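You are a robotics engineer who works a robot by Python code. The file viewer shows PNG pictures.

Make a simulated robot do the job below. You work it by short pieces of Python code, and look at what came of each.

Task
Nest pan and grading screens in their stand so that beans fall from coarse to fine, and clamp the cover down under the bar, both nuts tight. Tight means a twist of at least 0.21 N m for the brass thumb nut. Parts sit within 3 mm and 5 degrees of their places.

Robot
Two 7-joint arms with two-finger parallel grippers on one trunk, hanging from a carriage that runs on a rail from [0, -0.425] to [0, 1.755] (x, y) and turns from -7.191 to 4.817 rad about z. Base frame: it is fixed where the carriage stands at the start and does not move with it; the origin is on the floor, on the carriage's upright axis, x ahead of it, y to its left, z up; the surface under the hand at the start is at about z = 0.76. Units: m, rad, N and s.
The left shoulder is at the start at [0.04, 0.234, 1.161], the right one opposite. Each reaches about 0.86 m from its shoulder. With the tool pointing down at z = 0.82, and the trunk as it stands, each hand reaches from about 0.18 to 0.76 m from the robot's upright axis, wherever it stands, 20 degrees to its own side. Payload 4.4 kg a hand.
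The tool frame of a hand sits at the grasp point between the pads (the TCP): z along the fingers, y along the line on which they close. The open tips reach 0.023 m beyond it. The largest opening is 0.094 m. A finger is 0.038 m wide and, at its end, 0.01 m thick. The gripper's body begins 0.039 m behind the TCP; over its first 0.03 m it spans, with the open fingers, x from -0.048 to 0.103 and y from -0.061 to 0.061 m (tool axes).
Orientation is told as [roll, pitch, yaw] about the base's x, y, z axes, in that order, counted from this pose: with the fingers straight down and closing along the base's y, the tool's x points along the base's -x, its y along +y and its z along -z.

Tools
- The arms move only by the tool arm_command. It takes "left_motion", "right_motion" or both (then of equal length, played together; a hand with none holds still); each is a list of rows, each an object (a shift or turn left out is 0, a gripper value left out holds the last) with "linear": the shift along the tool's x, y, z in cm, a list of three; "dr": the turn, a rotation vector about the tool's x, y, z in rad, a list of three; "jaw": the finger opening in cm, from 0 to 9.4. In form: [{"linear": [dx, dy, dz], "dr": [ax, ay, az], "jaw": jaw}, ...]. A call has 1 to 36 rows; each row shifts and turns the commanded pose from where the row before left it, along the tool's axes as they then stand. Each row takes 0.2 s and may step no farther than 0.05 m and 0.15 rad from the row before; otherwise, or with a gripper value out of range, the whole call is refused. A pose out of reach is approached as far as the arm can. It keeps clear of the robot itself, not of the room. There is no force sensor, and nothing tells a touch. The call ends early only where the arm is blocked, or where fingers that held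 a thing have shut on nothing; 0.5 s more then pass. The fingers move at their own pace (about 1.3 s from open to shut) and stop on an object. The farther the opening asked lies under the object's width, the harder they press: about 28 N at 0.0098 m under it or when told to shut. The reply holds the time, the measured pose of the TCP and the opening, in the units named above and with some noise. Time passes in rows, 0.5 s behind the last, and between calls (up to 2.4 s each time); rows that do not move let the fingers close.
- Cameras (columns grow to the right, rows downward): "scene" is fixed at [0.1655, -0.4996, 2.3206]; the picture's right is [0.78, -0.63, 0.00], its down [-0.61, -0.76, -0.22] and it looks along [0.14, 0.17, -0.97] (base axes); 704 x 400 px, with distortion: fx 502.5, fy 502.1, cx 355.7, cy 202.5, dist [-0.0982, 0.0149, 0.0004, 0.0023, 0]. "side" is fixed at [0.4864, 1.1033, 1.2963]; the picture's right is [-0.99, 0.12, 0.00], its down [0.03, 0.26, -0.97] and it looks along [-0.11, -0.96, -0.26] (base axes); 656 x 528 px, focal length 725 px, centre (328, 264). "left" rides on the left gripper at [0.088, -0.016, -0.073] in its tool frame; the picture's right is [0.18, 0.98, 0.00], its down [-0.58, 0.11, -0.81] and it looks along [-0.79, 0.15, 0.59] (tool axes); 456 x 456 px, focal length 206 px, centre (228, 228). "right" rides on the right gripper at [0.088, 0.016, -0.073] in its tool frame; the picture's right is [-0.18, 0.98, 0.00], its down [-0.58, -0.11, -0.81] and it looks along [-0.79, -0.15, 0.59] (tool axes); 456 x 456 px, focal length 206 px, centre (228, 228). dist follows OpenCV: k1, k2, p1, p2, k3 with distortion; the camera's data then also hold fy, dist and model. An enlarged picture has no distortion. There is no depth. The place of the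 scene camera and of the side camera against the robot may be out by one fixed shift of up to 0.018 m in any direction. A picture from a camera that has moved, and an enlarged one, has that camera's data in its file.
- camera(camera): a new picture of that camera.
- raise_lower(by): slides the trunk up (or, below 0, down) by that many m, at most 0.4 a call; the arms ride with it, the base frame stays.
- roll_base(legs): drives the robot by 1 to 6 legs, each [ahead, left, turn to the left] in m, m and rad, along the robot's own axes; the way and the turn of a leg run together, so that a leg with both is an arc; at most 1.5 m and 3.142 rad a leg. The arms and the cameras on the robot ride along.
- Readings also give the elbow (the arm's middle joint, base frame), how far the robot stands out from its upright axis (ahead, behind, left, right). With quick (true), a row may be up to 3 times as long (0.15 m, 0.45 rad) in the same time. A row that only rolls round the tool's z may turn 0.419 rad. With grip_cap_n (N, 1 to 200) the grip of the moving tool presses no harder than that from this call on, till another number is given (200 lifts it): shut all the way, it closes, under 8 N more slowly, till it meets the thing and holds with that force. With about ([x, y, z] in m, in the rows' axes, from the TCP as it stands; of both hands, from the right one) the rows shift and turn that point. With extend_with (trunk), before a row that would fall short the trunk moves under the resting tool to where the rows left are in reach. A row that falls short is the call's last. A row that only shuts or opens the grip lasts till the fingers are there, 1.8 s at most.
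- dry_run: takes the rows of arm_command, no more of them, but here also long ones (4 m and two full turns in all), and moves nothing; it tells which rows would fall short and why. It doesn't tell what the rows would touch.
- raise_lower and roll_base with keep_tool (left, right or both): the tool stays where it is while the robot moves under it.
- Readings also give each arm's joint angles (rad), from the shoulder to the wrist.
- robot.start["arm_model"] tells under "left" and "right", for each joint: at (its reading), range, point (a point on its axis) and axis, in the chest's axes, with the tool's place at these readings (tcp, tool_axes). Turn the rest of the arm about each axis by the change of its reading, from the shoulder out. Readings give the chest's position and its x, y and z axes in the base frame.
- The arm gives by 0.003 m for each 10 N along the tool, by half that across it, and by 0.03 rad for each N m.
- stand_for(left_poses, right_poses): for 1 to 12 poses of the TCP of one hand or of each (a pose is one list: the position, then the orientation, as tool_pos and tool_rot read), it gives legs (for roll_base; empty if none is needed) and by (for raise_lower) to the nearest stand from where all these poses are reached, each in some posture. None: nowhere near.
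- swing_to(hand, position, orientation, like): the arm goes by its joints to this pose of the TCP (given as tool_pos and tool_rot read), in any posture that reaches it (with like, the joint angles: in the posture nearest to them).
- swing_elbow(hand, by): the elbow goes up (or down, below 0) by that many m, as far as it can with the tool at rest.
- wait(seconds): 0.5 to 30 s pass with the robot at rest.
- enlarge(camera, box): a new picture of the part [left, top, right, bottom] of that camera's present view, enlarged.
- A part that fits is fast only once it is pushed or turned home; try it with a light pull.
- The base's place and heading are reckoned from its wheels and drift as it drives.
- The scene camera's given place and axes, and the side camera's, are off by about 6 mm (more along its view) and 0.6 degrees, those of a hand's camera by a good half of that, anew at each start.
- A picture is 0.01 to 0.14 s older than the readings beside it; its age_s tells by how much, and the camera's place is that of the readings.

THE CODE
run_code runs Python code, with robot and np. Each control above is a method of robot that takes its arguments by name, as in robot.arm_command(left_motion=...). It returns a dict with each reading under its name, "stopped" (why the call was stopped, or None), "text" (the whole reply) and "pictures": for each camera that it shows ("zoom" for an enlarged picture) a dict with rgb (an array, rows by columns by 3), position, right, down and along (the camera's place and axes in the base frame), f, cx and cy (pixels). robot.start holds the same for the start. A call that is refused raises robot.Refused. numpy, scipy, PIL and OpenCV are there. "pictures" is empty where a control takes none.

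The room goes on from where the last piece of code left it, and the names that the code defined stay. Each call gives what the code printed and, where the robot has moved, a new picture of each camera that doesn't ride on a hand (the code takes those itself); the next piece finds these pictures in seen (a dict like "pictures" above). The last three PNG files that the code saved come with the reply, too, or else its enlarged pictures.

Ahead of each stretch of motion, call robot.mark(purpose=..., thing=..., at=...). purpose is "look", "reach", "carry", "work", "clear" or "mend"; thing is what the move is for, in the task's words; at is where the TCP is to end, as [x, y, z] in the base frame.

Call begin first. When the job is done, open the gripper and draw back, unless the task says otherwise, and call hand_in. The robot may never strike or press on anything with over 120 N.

Request:
begin()

```text
The code runs in /workdir/runs/start0.
time_s: 0.0
left_tool_pos: [0.4737, -0.089, 1.1615]
left_tool_rot: [0.002, 0.0, 0.0]
left_grip_width: 0.094
left_joint angles: [1.604, -0.014, -1.133, 1.457, 1.553, -2.011, 1.473]
left_elbow: [0.4123, 0.1986, 1.1872]
right_tool_pos: [0.4123, -0.454, 1.1635]
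right_tool_rot: [-0.003, -0.001, 0.0]
right_grip_width: 0.0939
right_joint angles: [1.656, 1.335, -1.183, 1.89, 1.751, -2.011, 0.599]
right_elbow: [0.1511, -0.5895, 1.1837]
trunk travel left (down, up): [-0.298, 0.472]
robot x, y, heading: [-0.0009, -0.001, -0.003]
stands out: [0.521, 0.094, 0.301, 0.664]
chest position: [0.0001, 0.0001, 1.1603]
chest axes: [[1.0, 0.0, 0.0], [0.0, 1.0, 0.0], [0.0, 0.0, 1.0]]
at 0 s; pictures: scene, side
```

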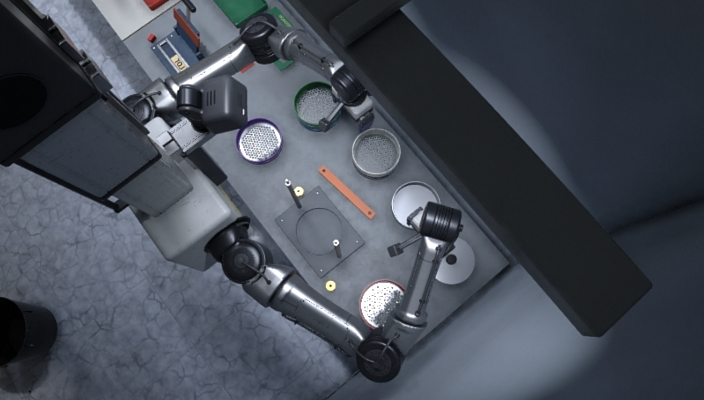

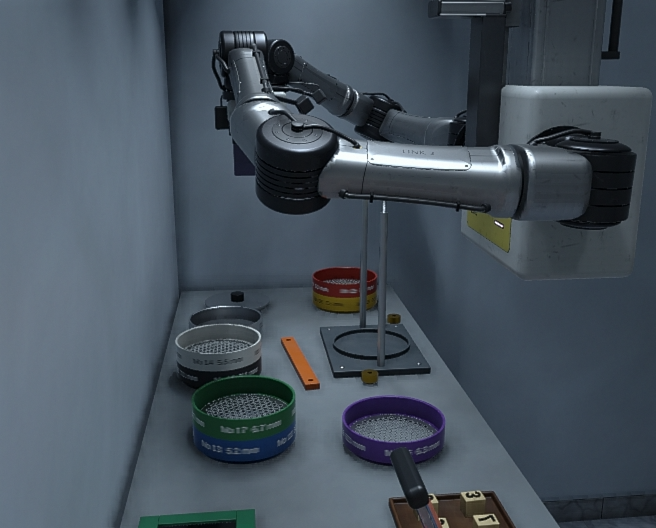

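```python
print(robot.start.keys())
print(robot.start['text'])
print(robot.start['arm_model'])
for k,v in robot.start['pictures'].items():
    print(k,{a:b for a,b in v.items() if a!='rgb'})
from PIL import Image
def save(p,name): Image.fromarray(p['rgb']).save(name)
z=robot.enlarge(camera='side',box=[160,280,320,470]); p=z['pictures']['zoom']; print(z['text'],p['rgb'].shape,{a:b for a,b in p.items() if a!='rgb'}); save(p,'a.png')
z=robot.enlarge(camera='side',box=[290,250,450,410]); save(z['pictures']['zoom'],'b.png')
z=robot.enlarge(camera='scene',box=[220,60,500,340]); save(z['pictures']['zoom'],'c.png')
```

```text
dict_keys(['stopped', 'text', 'time_s', 'left_tool_pos', 'left_tool_rot', 'left_grip_width', 'left_joint angles', 'left_elbow', 'right_tool_pos', 'right_tool_rot', 'right_grip_width', 'right_joint angles', 'right_elbow', 'trunk travel left (down, up)', 'robot x, y, heading', 'stands out', 'chest position', 'chest axes', 'pictures', 'arm_model'])
time_s: 0.0
left_tool_pos: [0.4737, -0.089, 1.1615]
left_tool_rot: [0.002, 0.0, 0.0]
left_grip_width: 0.094
left_joint angles: [1.604, -0.014, -1.133, 1.457, 1.553, -2.011, 1.473]
left_elbow: [0.4123, 0.1986, 1.1872]
right_tool_pos: [0.4123, -0.454, 1.1635]
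right_tool_rot: [-0.003, -0.001, 0.0]
right_grip_width: 0.0939
right_joint angles: [1.656, 1.335, -1.183, 1.89, 1.751, -2.011, 0.599]
right_elbow: [0.1511, -0.5895, 1.1837]
trunk travel left (down, up): [-0.298, 0.472]
robot x, y, heading: [-0.0009, -0.001, -0.003]
stands out: [0.521, 0.094, 0.301, 0.664]
chest position: [0.0001, 0.0001, 1.1603]
chest axes: [[1.0, 0.0, 0.0], [0.0, 1.0, 0.0], [0.0, 0.0, 1.0]]
{'left': {'at': [1.60378, -0.01326, -1.13202, 1.457, 1.55387, -2.0101, 1.47393], 'range': [[-1.15192, 2.96706], [-0.40143, 2.56563], [-2.56563, 2.56563], [0.03491, 2.51327], [-2.86234, 2.86234], [-2.00713, 2.00713], [-3.00197, 3.00197]], 'point': [[0.04, 0.1614, 0.0], [0.04, 0.2343, 0.0], [0.1523, 0.2329, 0.0037], [0.4135, 0.2011, 0.0256], [0.4537, 0.1101, 0.0694], [0.4731, -0.0893, 0.1636], [0.4731, -0.0893, 0.1086]], 'axis': [[0.0, -1.0, 0.0], [-0.033, 0.0, 0.9995], [-0.9994, 0.0132, -0.033], [0.0242, -0.4248, -0.905], [-0.0877, 0.9008, -0.4252], [-0.9953, -0.0969, 0.0001], [0.0001, 0.0, 1.0]], 'slides': [False, False, False, False, False, False, False], 'tcp': [0.4731, -0.0893, 0.0016], 'tool_axes': [[-1.0, -0.0001, 0.0001], [-0.0001, 1.0, 0.0], [-0.0001, 0.0, -1.0]]}, 'right': {'at': [1.65632, 1.3357, -1.18264, 1.89054, 1.74987, -2.0101, 0.59812], 'range': [[-1.15192, 2.96706], [-0.40143, 2.56563], [-2.56563, 2.56563], [0.03491, 2.51327], [-2.86234, 2.86234], [-2.00713, 2.00713], [-3.00197, 3.00197]], 'point': [[0.04, -0.1614, 0.0], [0.04, -0.2344, 0.0], [0.0661, -0.3436, 0.0023], [0.154, -0.5918, 0.0217], [0.2472, -0.5654, 0.071], [0.4127, -0.4524, 0.165], [0.4127, -0.4525, 0.11]], 'axis': [[0.0, -1.0, 0.0], [0.0854, 0.0, -0.9963], [0.2321, -0.9725, 0.0199], [-0.4458, -0.0882, 0.8908], [0.7478, 0.5103, 0.4247], [0.5636, -0.8261, 0.0003], [-0.0003, -0.0006, -1.0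]], 'slides': [False, False, False, False, False, False, False], 'tcp': [0.4127, -0.4525, 0.003], 'tool_axes': [[-1.0, -0.0006, 0.0003], [-0.0006, 1.0, -0.0006], [-0.0003, -0.0006, -1.0]]}}
scene {'position': array([ 0.1655, -0.4996,  2.3206]), 'right': array([ 0.7802, -0.6255,  0.    ]), 'down': array([-0.6099, -0.7606, -0.2225]), 'along': array([ 0.1392,  0.1736, -0.9749]), 'f': 502.5, 'cx': 355.7, 'cy': 202.5, 'fy': 502.1, 'dist': array([-0.0982,  0.0149,  0.0004,  0.0023,  0.    ]), 'model': 'radial', 'age_s': 0.052}
right {'position': array([ 0.3251, -0.4357,  1.2366]), 'right': array([1.824e-01, 9.832e-01, 2.000e-04]), 'down': array([ 0.5826, -0.1082,  0.8055]), 'along': array([ 0.792 , -0.1468, -0.5925]), 'f': 205.9, 'cx': 228.0, 'cy': 228.0, 'age_s': 0.04}
left {'position': array([ 0.3865, -0.1059,  1.2354]), 'right': array([-0.1836,  0.983 ,  0.0017]), 'down': array([0.5812, 0.1072, 0.8067]), 'along': array([ 0.7928,  0.149 , -0.5911]), 'f': 205.9, 'cx': 228.0, 'cy': 228.0, 'age_s': 0.027}
side {'position': array([0.4864, 1.1033, 1.2963]), 'right': array([-0.9931,  0.1175,  0.    ]), 'down': array([ 0.0305,  0.2581, -0.9656]), 'along': array([-0.1135, -0.9589, -0.2599]), 'f': 725.3, 'cx': 328.0, 'cy': 264.0, 'age_s': 0.034}
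2.78 times; it has an f, cx and cy of its own (528, 656, 3) {'position': array([0.4864, 1.1033, 1.2963]), 'right': array([-0.9931,  0.1175,  0.    ]), 'down': array([ 0.0305,  0.2581, -0.9656]), 'along': array([-0.1135, -0.9589, -0.2599]), 'f': 2015.7, 'cx': 572.5, 'cy': -44.5, 'age_s': 0.034}
at 0 s; pictures: a.png, b.png, c.png
```

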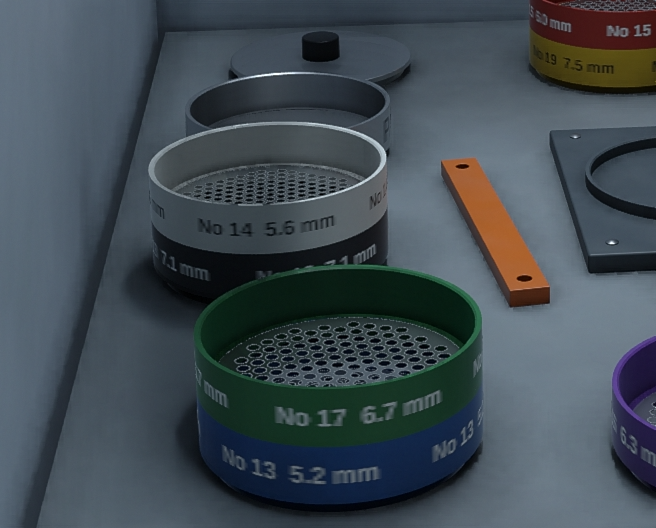

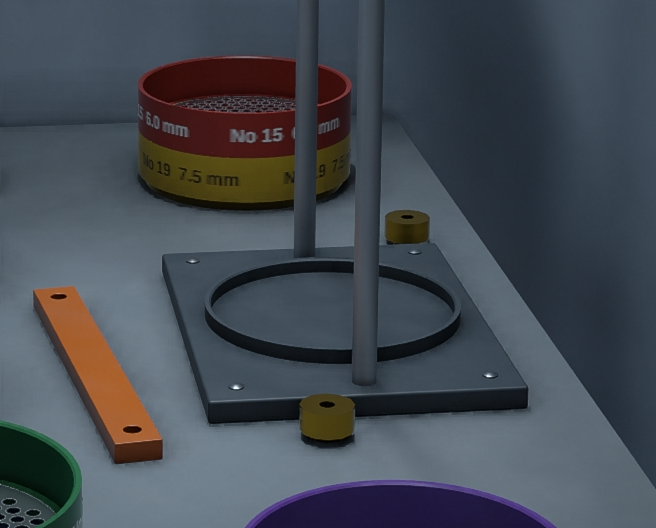

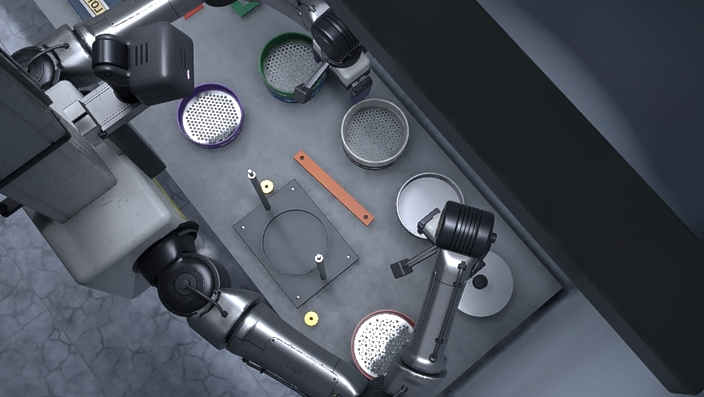

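```python
Z={}
def zoom(cam,box,name):
    z=robot.enlarge(camera=cam,box=box); p=z['pictures']['zoom']; Z[name]=p; save(p,name+'.png'); print(name,z['text'],p['rgb'].shape,p['f'],p['cx'],p['cy']); return p
zoom('side',[335,380,455,475],'purple')
zoom('side',[320,170,430,280],'rodtop')
zoom('side',[305,255,405,335],'red')
```

```text
purple 5.47 times; it has an f, cx and cy of its own (528, 656, 3) 3965.2 -38.3 -629.8
rodtop 4.80 times; it has an f, cx and cy of its own (528, 656, 3) 3481.6 102.4 451.2
red 6.56 times; it has an f, cx and cy of its own (528, 656, 3) 4758.2 150.9 60.6
at 0 s; pictures: purple.png, rodtop.png, red.png
```

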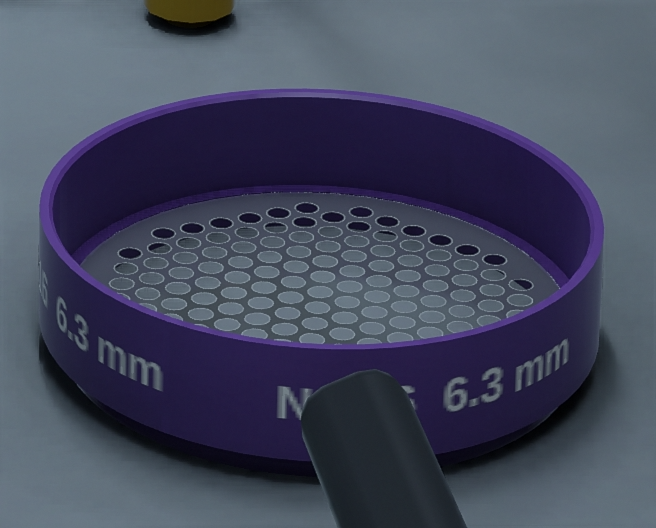

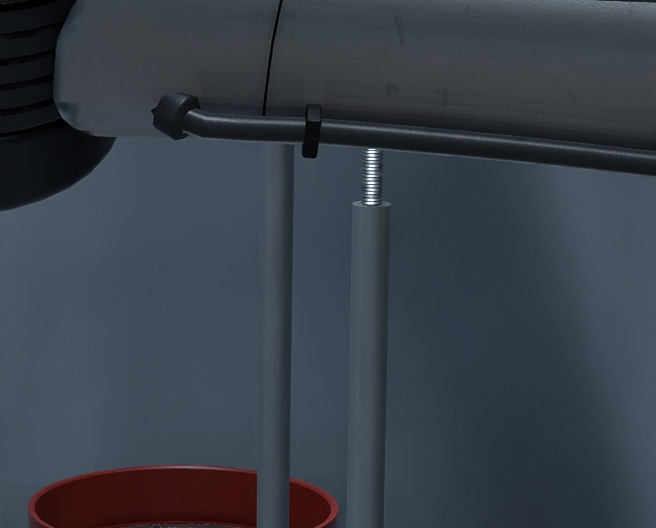

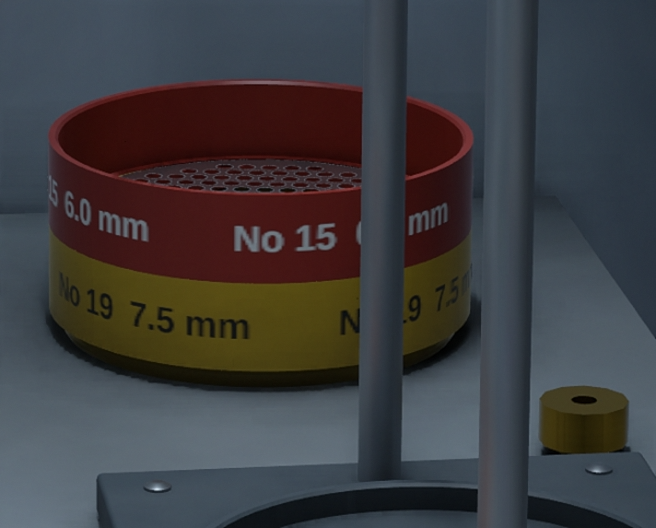

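```python
for h in ['left','right']:
    r=robot.camera(camera=h); p=r['pictures'][h]; Z[h+'0']=p
    Image.fromarray(p['rgb']).resize((912,912),Image.LANCZOS).save(h+'.png')
zoom('side',[180,275,290,360],'pan')
```

```text
pan 5.96 times; it has an f, cx and cy of its own (528, 656, 3) 4325.6 882.6 -55.1
at 0 s; pictures: left.png, right.png, pan.png
```

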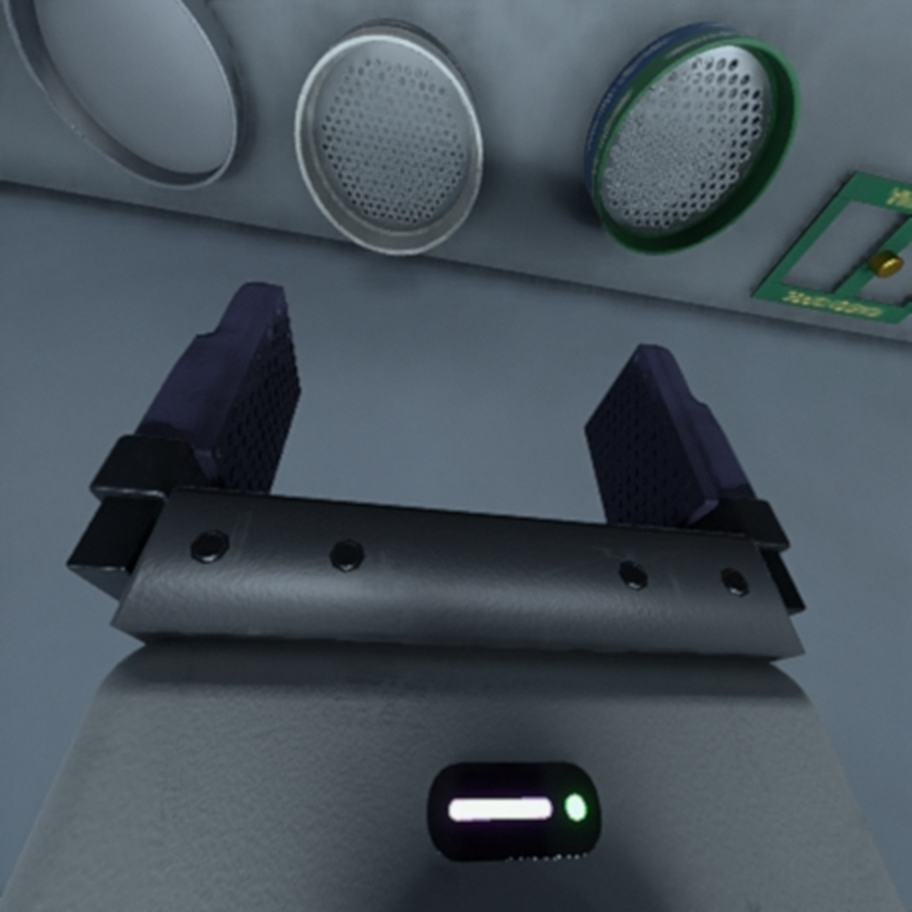

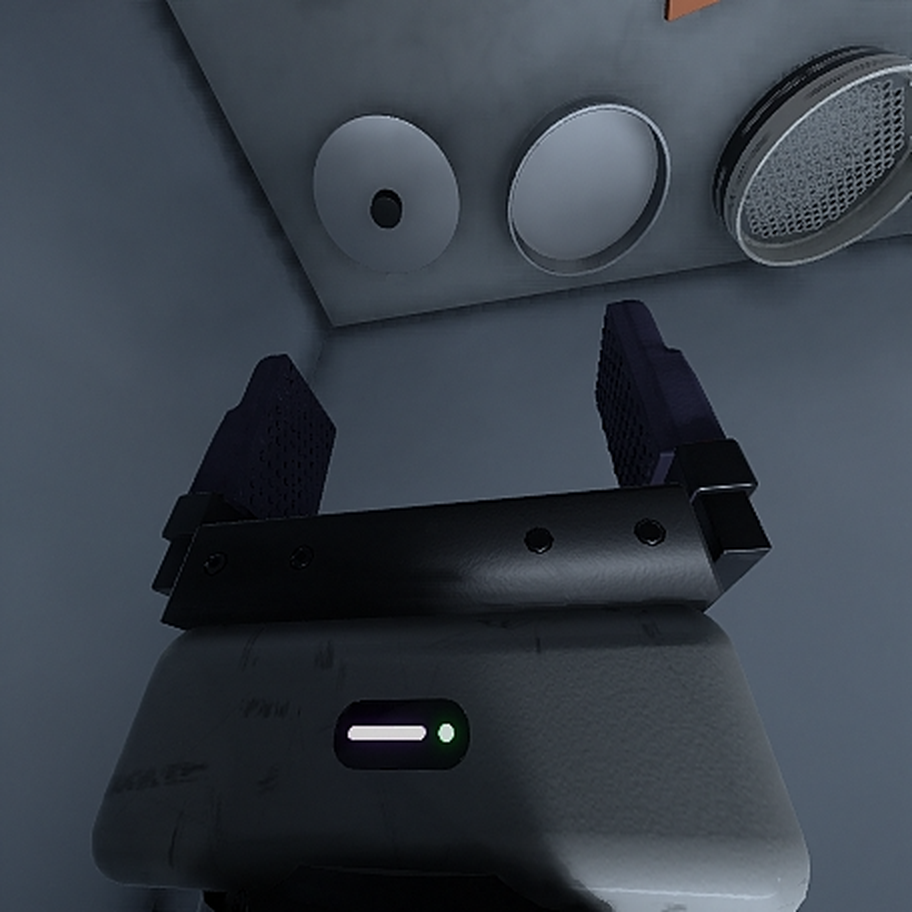

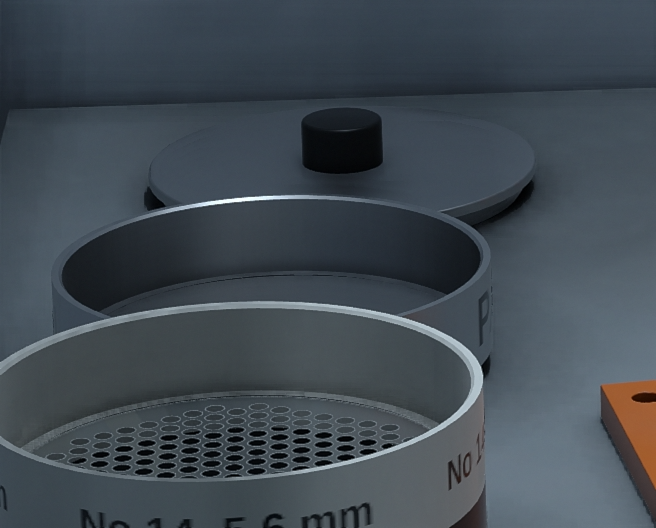

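```python
zoom('scene',[255,165,395,245],'s_stand1')
zoom('scene',[255,220,395,300],'s_stand2')
zoom('scene',[225,75,365,170],'s_pg')
```

```text
s_stand1 4.93 times; it has an f, cx and cy of its own (397, 704, 3) 2475.9 504.7 186.1
s_stand2 4.91 times; it has an f, cx and cy of its own (397, 704, 3) 2465.0 504.7 -86.0
s_pg 4.09 times; it has an f, cx and cy of its own (397, 704, 3) 2057.6 604.6 530.1
at 0 s; pictures: s_stand1.png, s_stand2.png, s_pg.png
```

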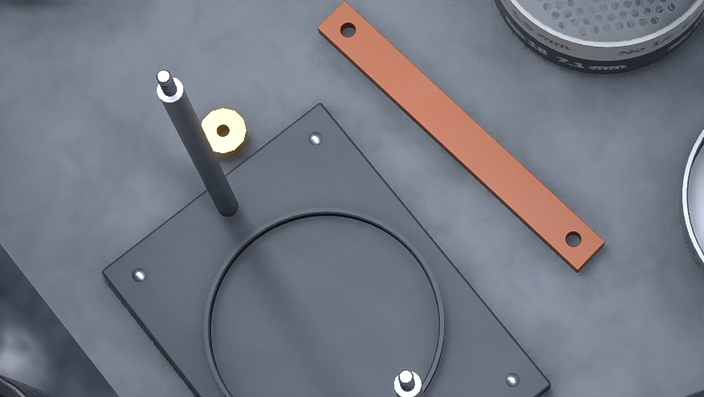

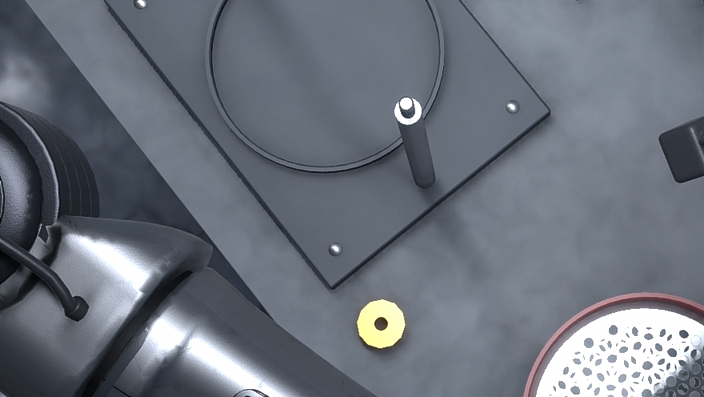

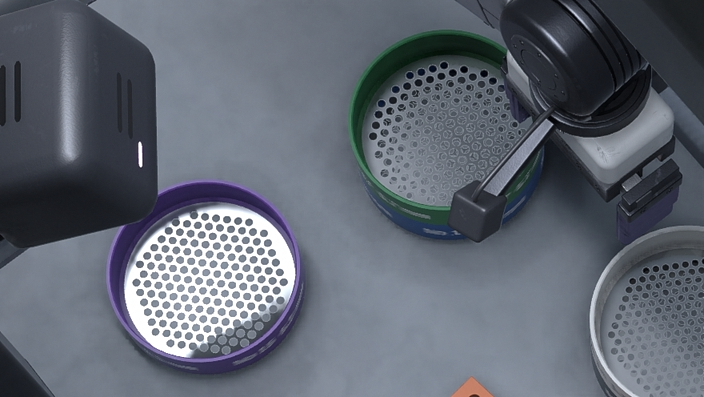

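```python
zoom('scene',[305,120,465,230],'s_wp')
zoom('scene',[385,175,525,295],'s_pc')
zoom('scene',[320,260,450,334],'s_red')
```

```text
s_wp 3.58 times; it has an f, cx and cy of its own (397, 704, 3) 1801.0 246.3 297.7
s_pc 3.27 times; it has an f, cx and cy of its own (397, 704, 3) 1641.0 24.3 90.6
s_red 5.28 times; it has an f, cx and cy of its own (397, 704, 3) 2650.7 196.2 -304.0
at 0 s; pictures: s_wp.png, s_pc.png, s_red.png
```

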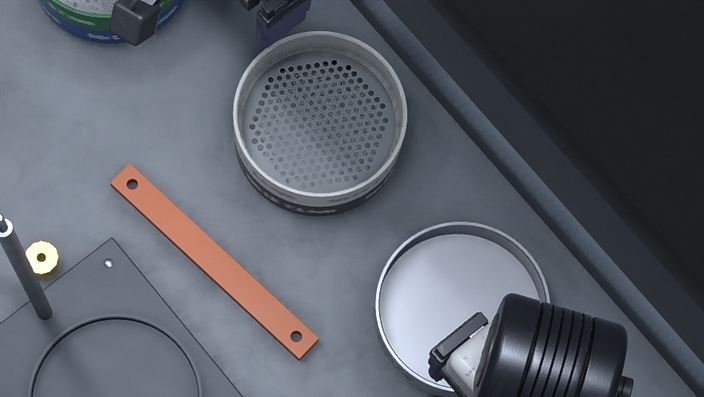

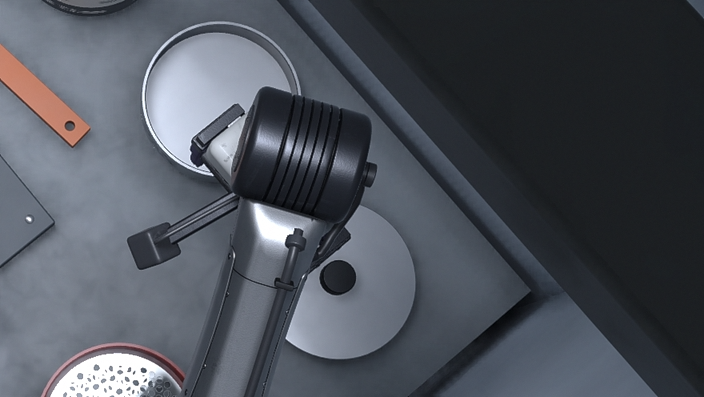

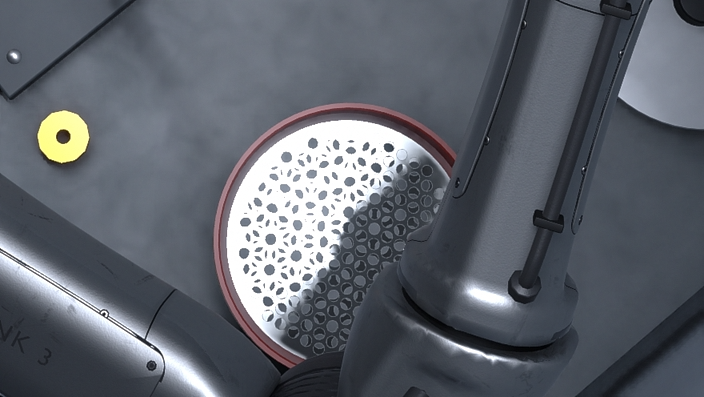

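```python
from scipy.spatial.transform import Rotation as Rot
from scipy.optimize import least_squares
import cv2
Z['a']=robot.enlarge(camera='side',box=[160,280,320,470])['pictures']['zoom']
Z['b']=robot.enlarge(camera='side',box=[290,250,450,410])['pictures']['zoom']
def ray(p,u,v):
    d=np.array(p['right'])*(u-p['cx'])/p['f']+np.array(p['down'])*(v-p['cy'])/p.get('fy',p['f'])+np.array(p['along'])
    return np.array(p['position']),d/np.linalg.norm(d)
def onz(p,u,v,z):
    o,d=ray(p,u,v); return o+d*(z-o[2])/d[2]
def tri(obs):
    A=np.zeros((3,3));b=np.zeros(3);rs=[]
    for p,u,v in obs:
        o,d=ray(p,u,v);M=np.eye(3)-np.outer(d,d);A+=M;b+=M@o;rs.append((o,M))
    X=np.linalg.solve(A,b)
    return X,[np.linalg.norm(M@(X-o)) for o,M in rs]
np.set_printoptions(precision=4,suppress=True)
print({a:b for a,b in Z['s_stand1'].items() if a!='rgb'})
pts={
'bar_hole_near':[('s_stand1',348,29.5),('b',132,429.5)],
'bar_hole_far':[('s_stand1',573.5,239),('b',59,296.5)],
'nut_near':[('s_stand1',223,131),('b',327,404.5)],
'nut_far':[('s_stand2',381,323.5),('b',407.5,216.5)],
'rivA':[('s_stand1',315,139),('b',236,386)],
'rivB':[('s_stand1',139,275.5),('b',490,375)],
'rivC':[('s_stand2',513,107),('b',192.5,261)],
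'rivD':[('s_stand2',335,249.5),('b',415,252)],
'rodshoulder':[('s_stand1',170,89.5),('rodtop',371.5,204)],
'knob':[('s_pc',337.5,276),('pan',342,120)],
'cornA':[('s_stand1',320.5,103),('b',209,403)],
'cornB':[('s_stand1',102,271),('b',528,387)],
}
for k,v in pts.items():
    X,e=tri([(Z[n],u,w) for n,u,w in v]); print(k,X,np.array(e))
```

```text
{'position': array([ 0.1655, -0.4996,  2.3206]), 'right': array([ 0.7802, -0.6255,  0.    ]), 'down': array([-0.6099, -0.7606, -0.2225]), 'along': array([ 0.1392,  0.1736, -0.9749]), 'f': 2475.9, 'cx': 504.7, 'cy': 186.1, 'age_s': 0.052}
bar_hole_near [ 0.3756 -0.0767  0.7645] [0.0021 0.0021]
bar_hole_far [ 0.402  -0.2775  0.7649] [0.0017 0.0017]
nut_near [ 0.2693 -0.0819  0.7714] [0.0016 0.0016]
nut_far [ 0.1641 -0.3794  0.7723] [0.0005 0.0005]
rivA [ 0.3132 -0.1222  0.7672] [0.002 0.002]
rivB [ 0.1696 -0.1227  0.7666] [0.001 0.001]
rivC [ 0.3141 -0.3245  0.7672] [0.0013 0.0013]
rivD [ 0.1701 -0.3249  0.7671] [0.0008 0.0008]
rodshoulder [ 0.2418 -0.1225  1.054 ] [0.0009 0.0009]
knob [ 0.5047 -0.5485  0.783 ] [0.0021 0.0021]
cornA [ 0.3307 -0.1049  0.7654] [0.0018 0.0018]
cornB [ 0.1525 -0.1054  0.7659] [0.0007 0.0007]
at 0 s; pictures: 017_zoom.png, 018_zoom.png
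```

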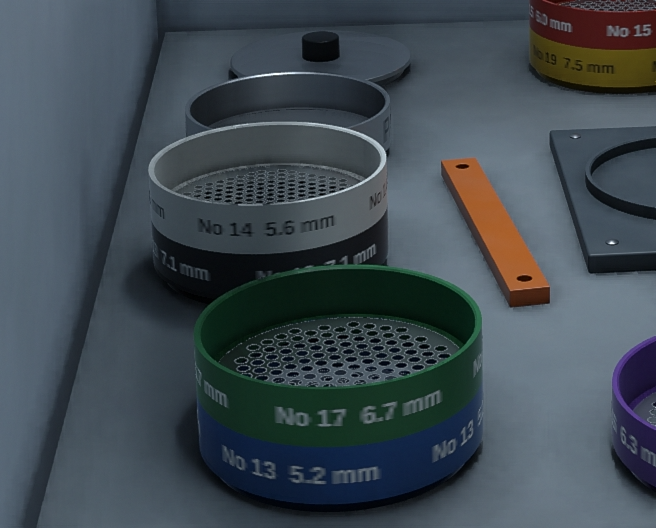

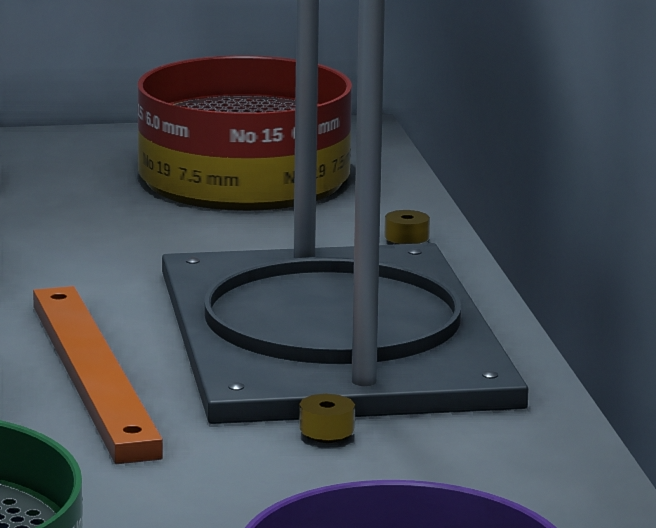

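```python
zoom('right',[245,42,345,142],'r_pan')
zoom('right',[145,47,245,147],'r_cover')
zoom('right',[326,0,456,140],'r_white')
print({a:b for a,b in Z['r_pan'].items() if a!='rgb'})
print({a:b for a,b in Z['r_cover'].items() if a!='rgb'})
r=robot.camera(camera='right'); print(r.keys(), r['text'])
```

```text
r_pan 4.56 times; it has an f, cx and cy of its own (456, 456, 3) 938.7 -77.5 848.2
r_cover 4.56 times; it has an f, cx and cy of its own (456, 456, 3) 938.7 378.5 825.4
r_white 3.26 times; it has an f, cx and cy of its own (456, 456, 3) 670.5 -286.6 742.6
{'position': array([ 0.3251, -0.4357,  1.2366]), 'right': array([0.1824, 0.9832, 0.0002]), 'down': array([ 0.5826, -0.1082,  0.8055]), 'along': array([ 0.792 , -0.1468, -0.5925]), 'f': 938.7, 'cx': -77.5, 'cy': 848.2, 'age_s': 0.04}
{'position': array([ 0.3251, -0.4357,  1.2366]), 'right': array([0.1824, 0.9832, 0.0002]), 'down': array([ 0.5826, -0.1082,  0.8055]), 'along': array([ 0.792 , -0.1468, -0.5925]), 'f': 938.7, 'cx': 378.5, 'cy': 825.4, 'age_s': 0.04}
dict_keys(['stopped', 'text', 'taken', 'pictures']) taken
at 0 s; pictures: r_pan.png, r_cover.png, r_white.png
```

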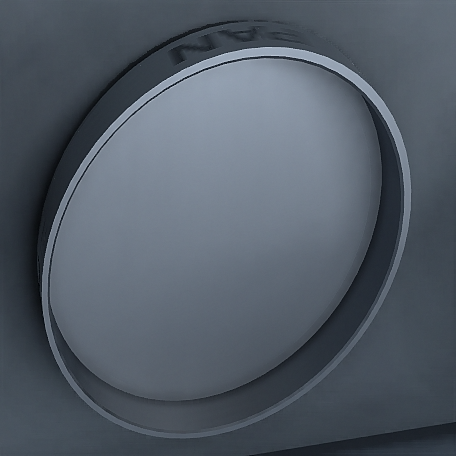

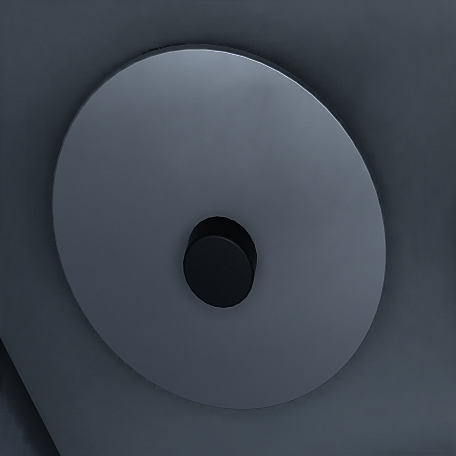

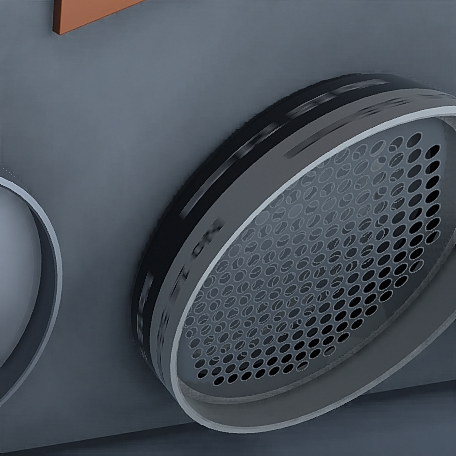

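```python
zoom('left',[130,5,260,135],'l_white')
zoom('left',[280,5,410,135],'l_green')
zoom('left',[0,0,130,130],'l_pan')
```

```text
l_white 3.51 times; it has an f, cx and cy of its own (456, 456, 3) 722.1 343.8 782.2
l_green 3.51 times; it has an f, cx and cy of its own (456, 456, 3) 722.1 -182.4 782.2
l_pan 3.51 times; it has an f, cx and cy of its own (456, 456, 3) 722.1 799.8 799.8
at 0 s; pictures: l_white.png, l_green.png, l_pan.png
```

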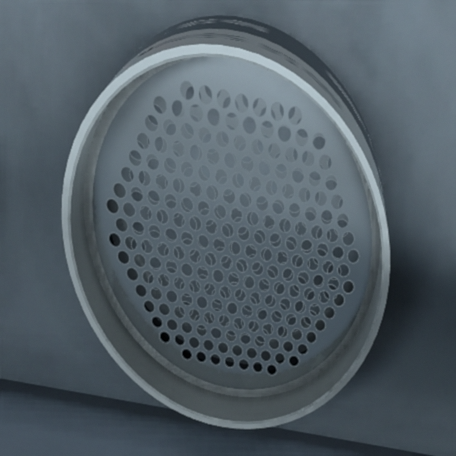

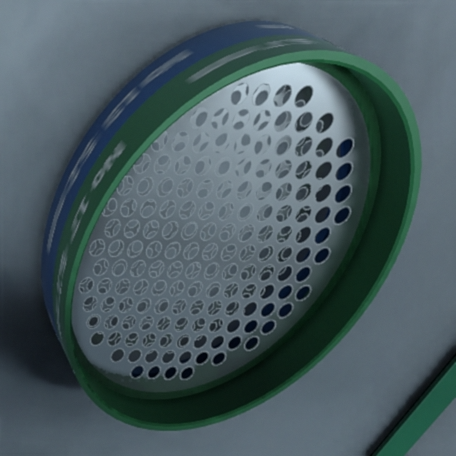

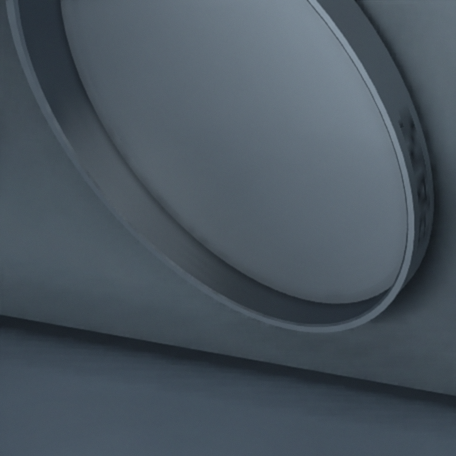

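```python
from scipy.ndimage import map_coordinates, gaussian_filter
CAM={}  # picture name -> camera
def zoom(cam,box,name,sv=True):
    z=robot.enlarge(camera=cam,box=[int(round(b)) for b in box]); p=z['pictures']['zoom']; p['cam']=cam; Z[name]=p
    if sv: save(p,name+'.png')
    return p
for n,p in Z.items():
    p['cam']='scene' if n.startswith('s_') else 'right' if n.startswith('r_') or n=='right0' else 'left' if n.startswith('l_') or n=='left0' else 'side'
COR={c:np.zeros(6) for c in ['scene','side','left','right']}
def campose(p,cor=None):
    c=(cor or COR)[p['cam']]
    R=np.array([p['right'],p['down'],p['along']]).T
    U,_,Vt=np.linalg.svd(R);R=U@Vt
    return np.array(p['position'])+R@c[:3], R@Rot.from_rotvec(c[3:]).as_matrix()
def proj(p,X,cor=None):
    o,R=campose(p,cor); Y=(np.atleast_2d(X)-o)@R
    return np.c_[p['cx']+p['f']*Y[:,0]/Y[:,2],p['cy']+p['f']*Y[:,1]/Y[:,2]]
def rays(p,uv,cor=None):
    o,R=campose(p,cor);uv=np.atleast_2d(uv).astype(float)
    d=np.c_[(uv[:,0]-p['cx'])/p['f'],(uv[:,1]-p['cy'])/p['f'],np.ones(len(uv))]@R.T
    return o,d
def ray(p,u,v):
    o,d=rays(p,[u,v]);return o,d[0]/np.linalg.norm(d[0])
def back(p,uv,z,cor=None):
    o,d=rays(p,uv,cor);return o+d*((z-o[2])/d[:,2])[:,None]
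def circ(c,r,n=180):
    t=np.linspace(0,2*np.pi,n,endpoint=False);return np.c_[c[0]+r*np.cos(t),c[1]+r*np.sin(t),np.full(n,c[2])]
def cres(p,uv,c,r,cor=None):
    f=lambda w:np.linalg.norm(back(p,w,c[2],cor)[:,:2]-c[:2],axis=1)-r
    e=f(uv);g=np.hypot(f(uv+[.5,0])-e,f(uv+[0,.5])-e)*2
    return e/g
def ellpts(e,n=180):
    (cx,cy),(a,b),t=e;t=np.radians(t);s=np.linspace(0,2*np.pi,n,endpoint=False)
    M=np.array([[np.cos(t),-np.sin(t)],[np.sin(t),np.cos(t)]])
    P=np.c_[a/2*np.cos(s),b/2*np.sin(s)]@M.T+[cx,cy]
    return P
def snapcurve(p,P,w=2.5,thr=3):
    T=np.roll(P,-1,0)-np.roll(P,1,0);N=np.c_[T[:,1],-T[:,0]];N/=np.linalg.norm(N,axis=1)[:,None]
    im=gaussian_filter(p['rgb'].astype(float),(0.7,0.7,0));H,W=im.shape[:2]
    s=np.arange(-w-.5,w+.51,0.25);out=[]
    for q,n in zip(P,N):
        if not(5<q[0]<W-5 and 5<q[1]<H-5):continue
        L=q+s[:,None]*n-0.5
        pr=np.stack([map_coordinates(im[:,:,k],[L[:,1],L[:,0]],order=1) for k in range(3)],1)
        g=np.linalg.norm(pr[4:]-pr[:-4],axis=1);i=g.argmax()
        if 0<i<len(g)-1 and g[i]>thr: out.append(q+s[i+2]*n)
    return np.array(out)
def elld(e,Q):
    P=ellpts(e,3000);return np.min(np.linalg.norm(Q[:,None]-P[None],axis=2),1)
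def snap(name,man,w=2.5):
    p=Z[name];e=cv2.fitEllipse(np.array(man,np.float32))
    for ww in (w,1.5):
        Q=snapcurve(p,ellpts(e),ww)
        K=Q
        for t in (2,1.2,0.8):
            e=cv2.fitEllipse(K.astype(np.float32));K=Q[elld(e,Q)<t]
    return K
man={
('r_pan','pan'):[(41,285),(62,200),(130,108),(200,62),(280,47),(360,77),(405,150),(410,215),(370,320),(280,412),(180,438),(100,412),(55,352)],
('l_pan','pan'):[(6,10),(27,90),(80,185),(150,265),(240,320),(320,332),(380,310),(414,240),(400,150),(360,65),(325,10)],
('s_wp','pan'):[(375,305),(388,262),(420,232),(463,222),(510,236),(540,268),(549,298),(385,348),(420,384)],
('pan','pan'):[(52,275),(90,236),(180,205),(290,195),(390,205),(460,228),(492,265),(465,298)],
('r_white','white'):[(170,370),(190,300),(250,215),(330,146),(400,113),(450,105),(190,417),(245,432),(330,411),(400,368),(450,322)],
('l_white','white'):[(62,215),(80,130),(130,68),(205,44),(290,70),(355,145),(390,250),(370,350),(310,412),(245,428),(160,400),(85,310)],
('s_wp','white'):[(233,115),(250,65),(320,31),(385,58),(408,113),(385,170),(320,197),(255,170)],
('a','white'):[(148,168),(180,139),(270,122),(350,131),(386,158),(350,188),(260,203),(180,194)],
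('l_green','green'):[(56,310),(85,215),(160,120),(250,62),(325,50),(395,85),(421,160),(390,265),(300,370),(170,430),(90,402)],
('s_pg','green'):[(349,120),(372,62),(445,30),(490,39),(370,177),(440,209)],
('a','green'):[(194,333),(235,287),(340,265),(440,281),(483,322),(440,370),(330,389),(230,372)],
('s_pg','purple'):[(107,272),(128,222),(203,181),(275,210),(300,270),(275,330),(203,361),(130,330)],
('purple','purple'):[(40,215),(100,135),(200,98),(310,88),(450,107),(560,160),(604,230),(540,312),(350,349),(180,325),(75,272)],
('s_red','red'):[(213,240),(235,165),(290,117),(350,103),(410,118),(452,150),(228,305),(270,357)],
('red','red'):[(48,140),(100,102),(180,84),(265,79),(350,85),(430,104),(474,142),(430,176),(330,194),(240,196),(120,181)],
('r_cover','cover'):[(53,200),(75,115),(130,63),(195,49),(280,75),(350,145),(386,250),(360,345),(300,398),(240,409),(150,375),(80,295)],
('s_pc','cover'):[(365,207),(400,234),(416,282),(395,335),(335,359),(290,345),(380,216)],
}
CO={}
tiles=[]
for k,m in man.items():
    try: Q=snap(k[0],m)
    except Exception as ex: print(k,ex); Q=np.array(m,float)
    CO[k]=Q
    im=Z[k[0]]['rgb'].copy()
    for q in Q: cv2.circle(im,(int(q[0]),int(q[1])),1,(255,0,0),-1)
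    tiles.append(cv2.resize(im,(456,int(im.shape[0]*456/im.shape[1]))))
    print(k,len(Q))
def mosaic(tiles,nc,name):
    h=max(t.shape[0] for t in tiles);w=max(t.shape[1] for t in tiles);nr=-(-len(tiles)//nc)
    M=np.zeros((h*nr,w*nc,3),np.uint8)
    for i,t in enumerate(tiles): M[i//nc*h:i//nc*h+t.shape[0],i%nc*w:i%nc*w+t.shape[1]]=t
    Image.fromarray(M).save(name)
mosaic(tiles[:9],3,'m1.png');mosaic(tiles[9:],3,'m2.png')
```

```text
('r_pan', 'pan') 180
('l_pan', 'pan') 114
('s_wp', 'pan') 145
('pan', 'pan') 66
('r_white', 'white') 124
('l_white', 'white') 179
('s_wp', 'white') 180
('a', 'white') 139
('l_green', 'green') 81
('s_pg', 'green') 92
('a', 'green') 141
('s_pg', 'purple') 134
('purple', 'purple') 177
('s_red', 'red') 108
('red', 'red') 153
('r_cover', 'cover') 176
('s_pc', 'cover') 120
at 0 s; pictures: m1.png, m2.png
```

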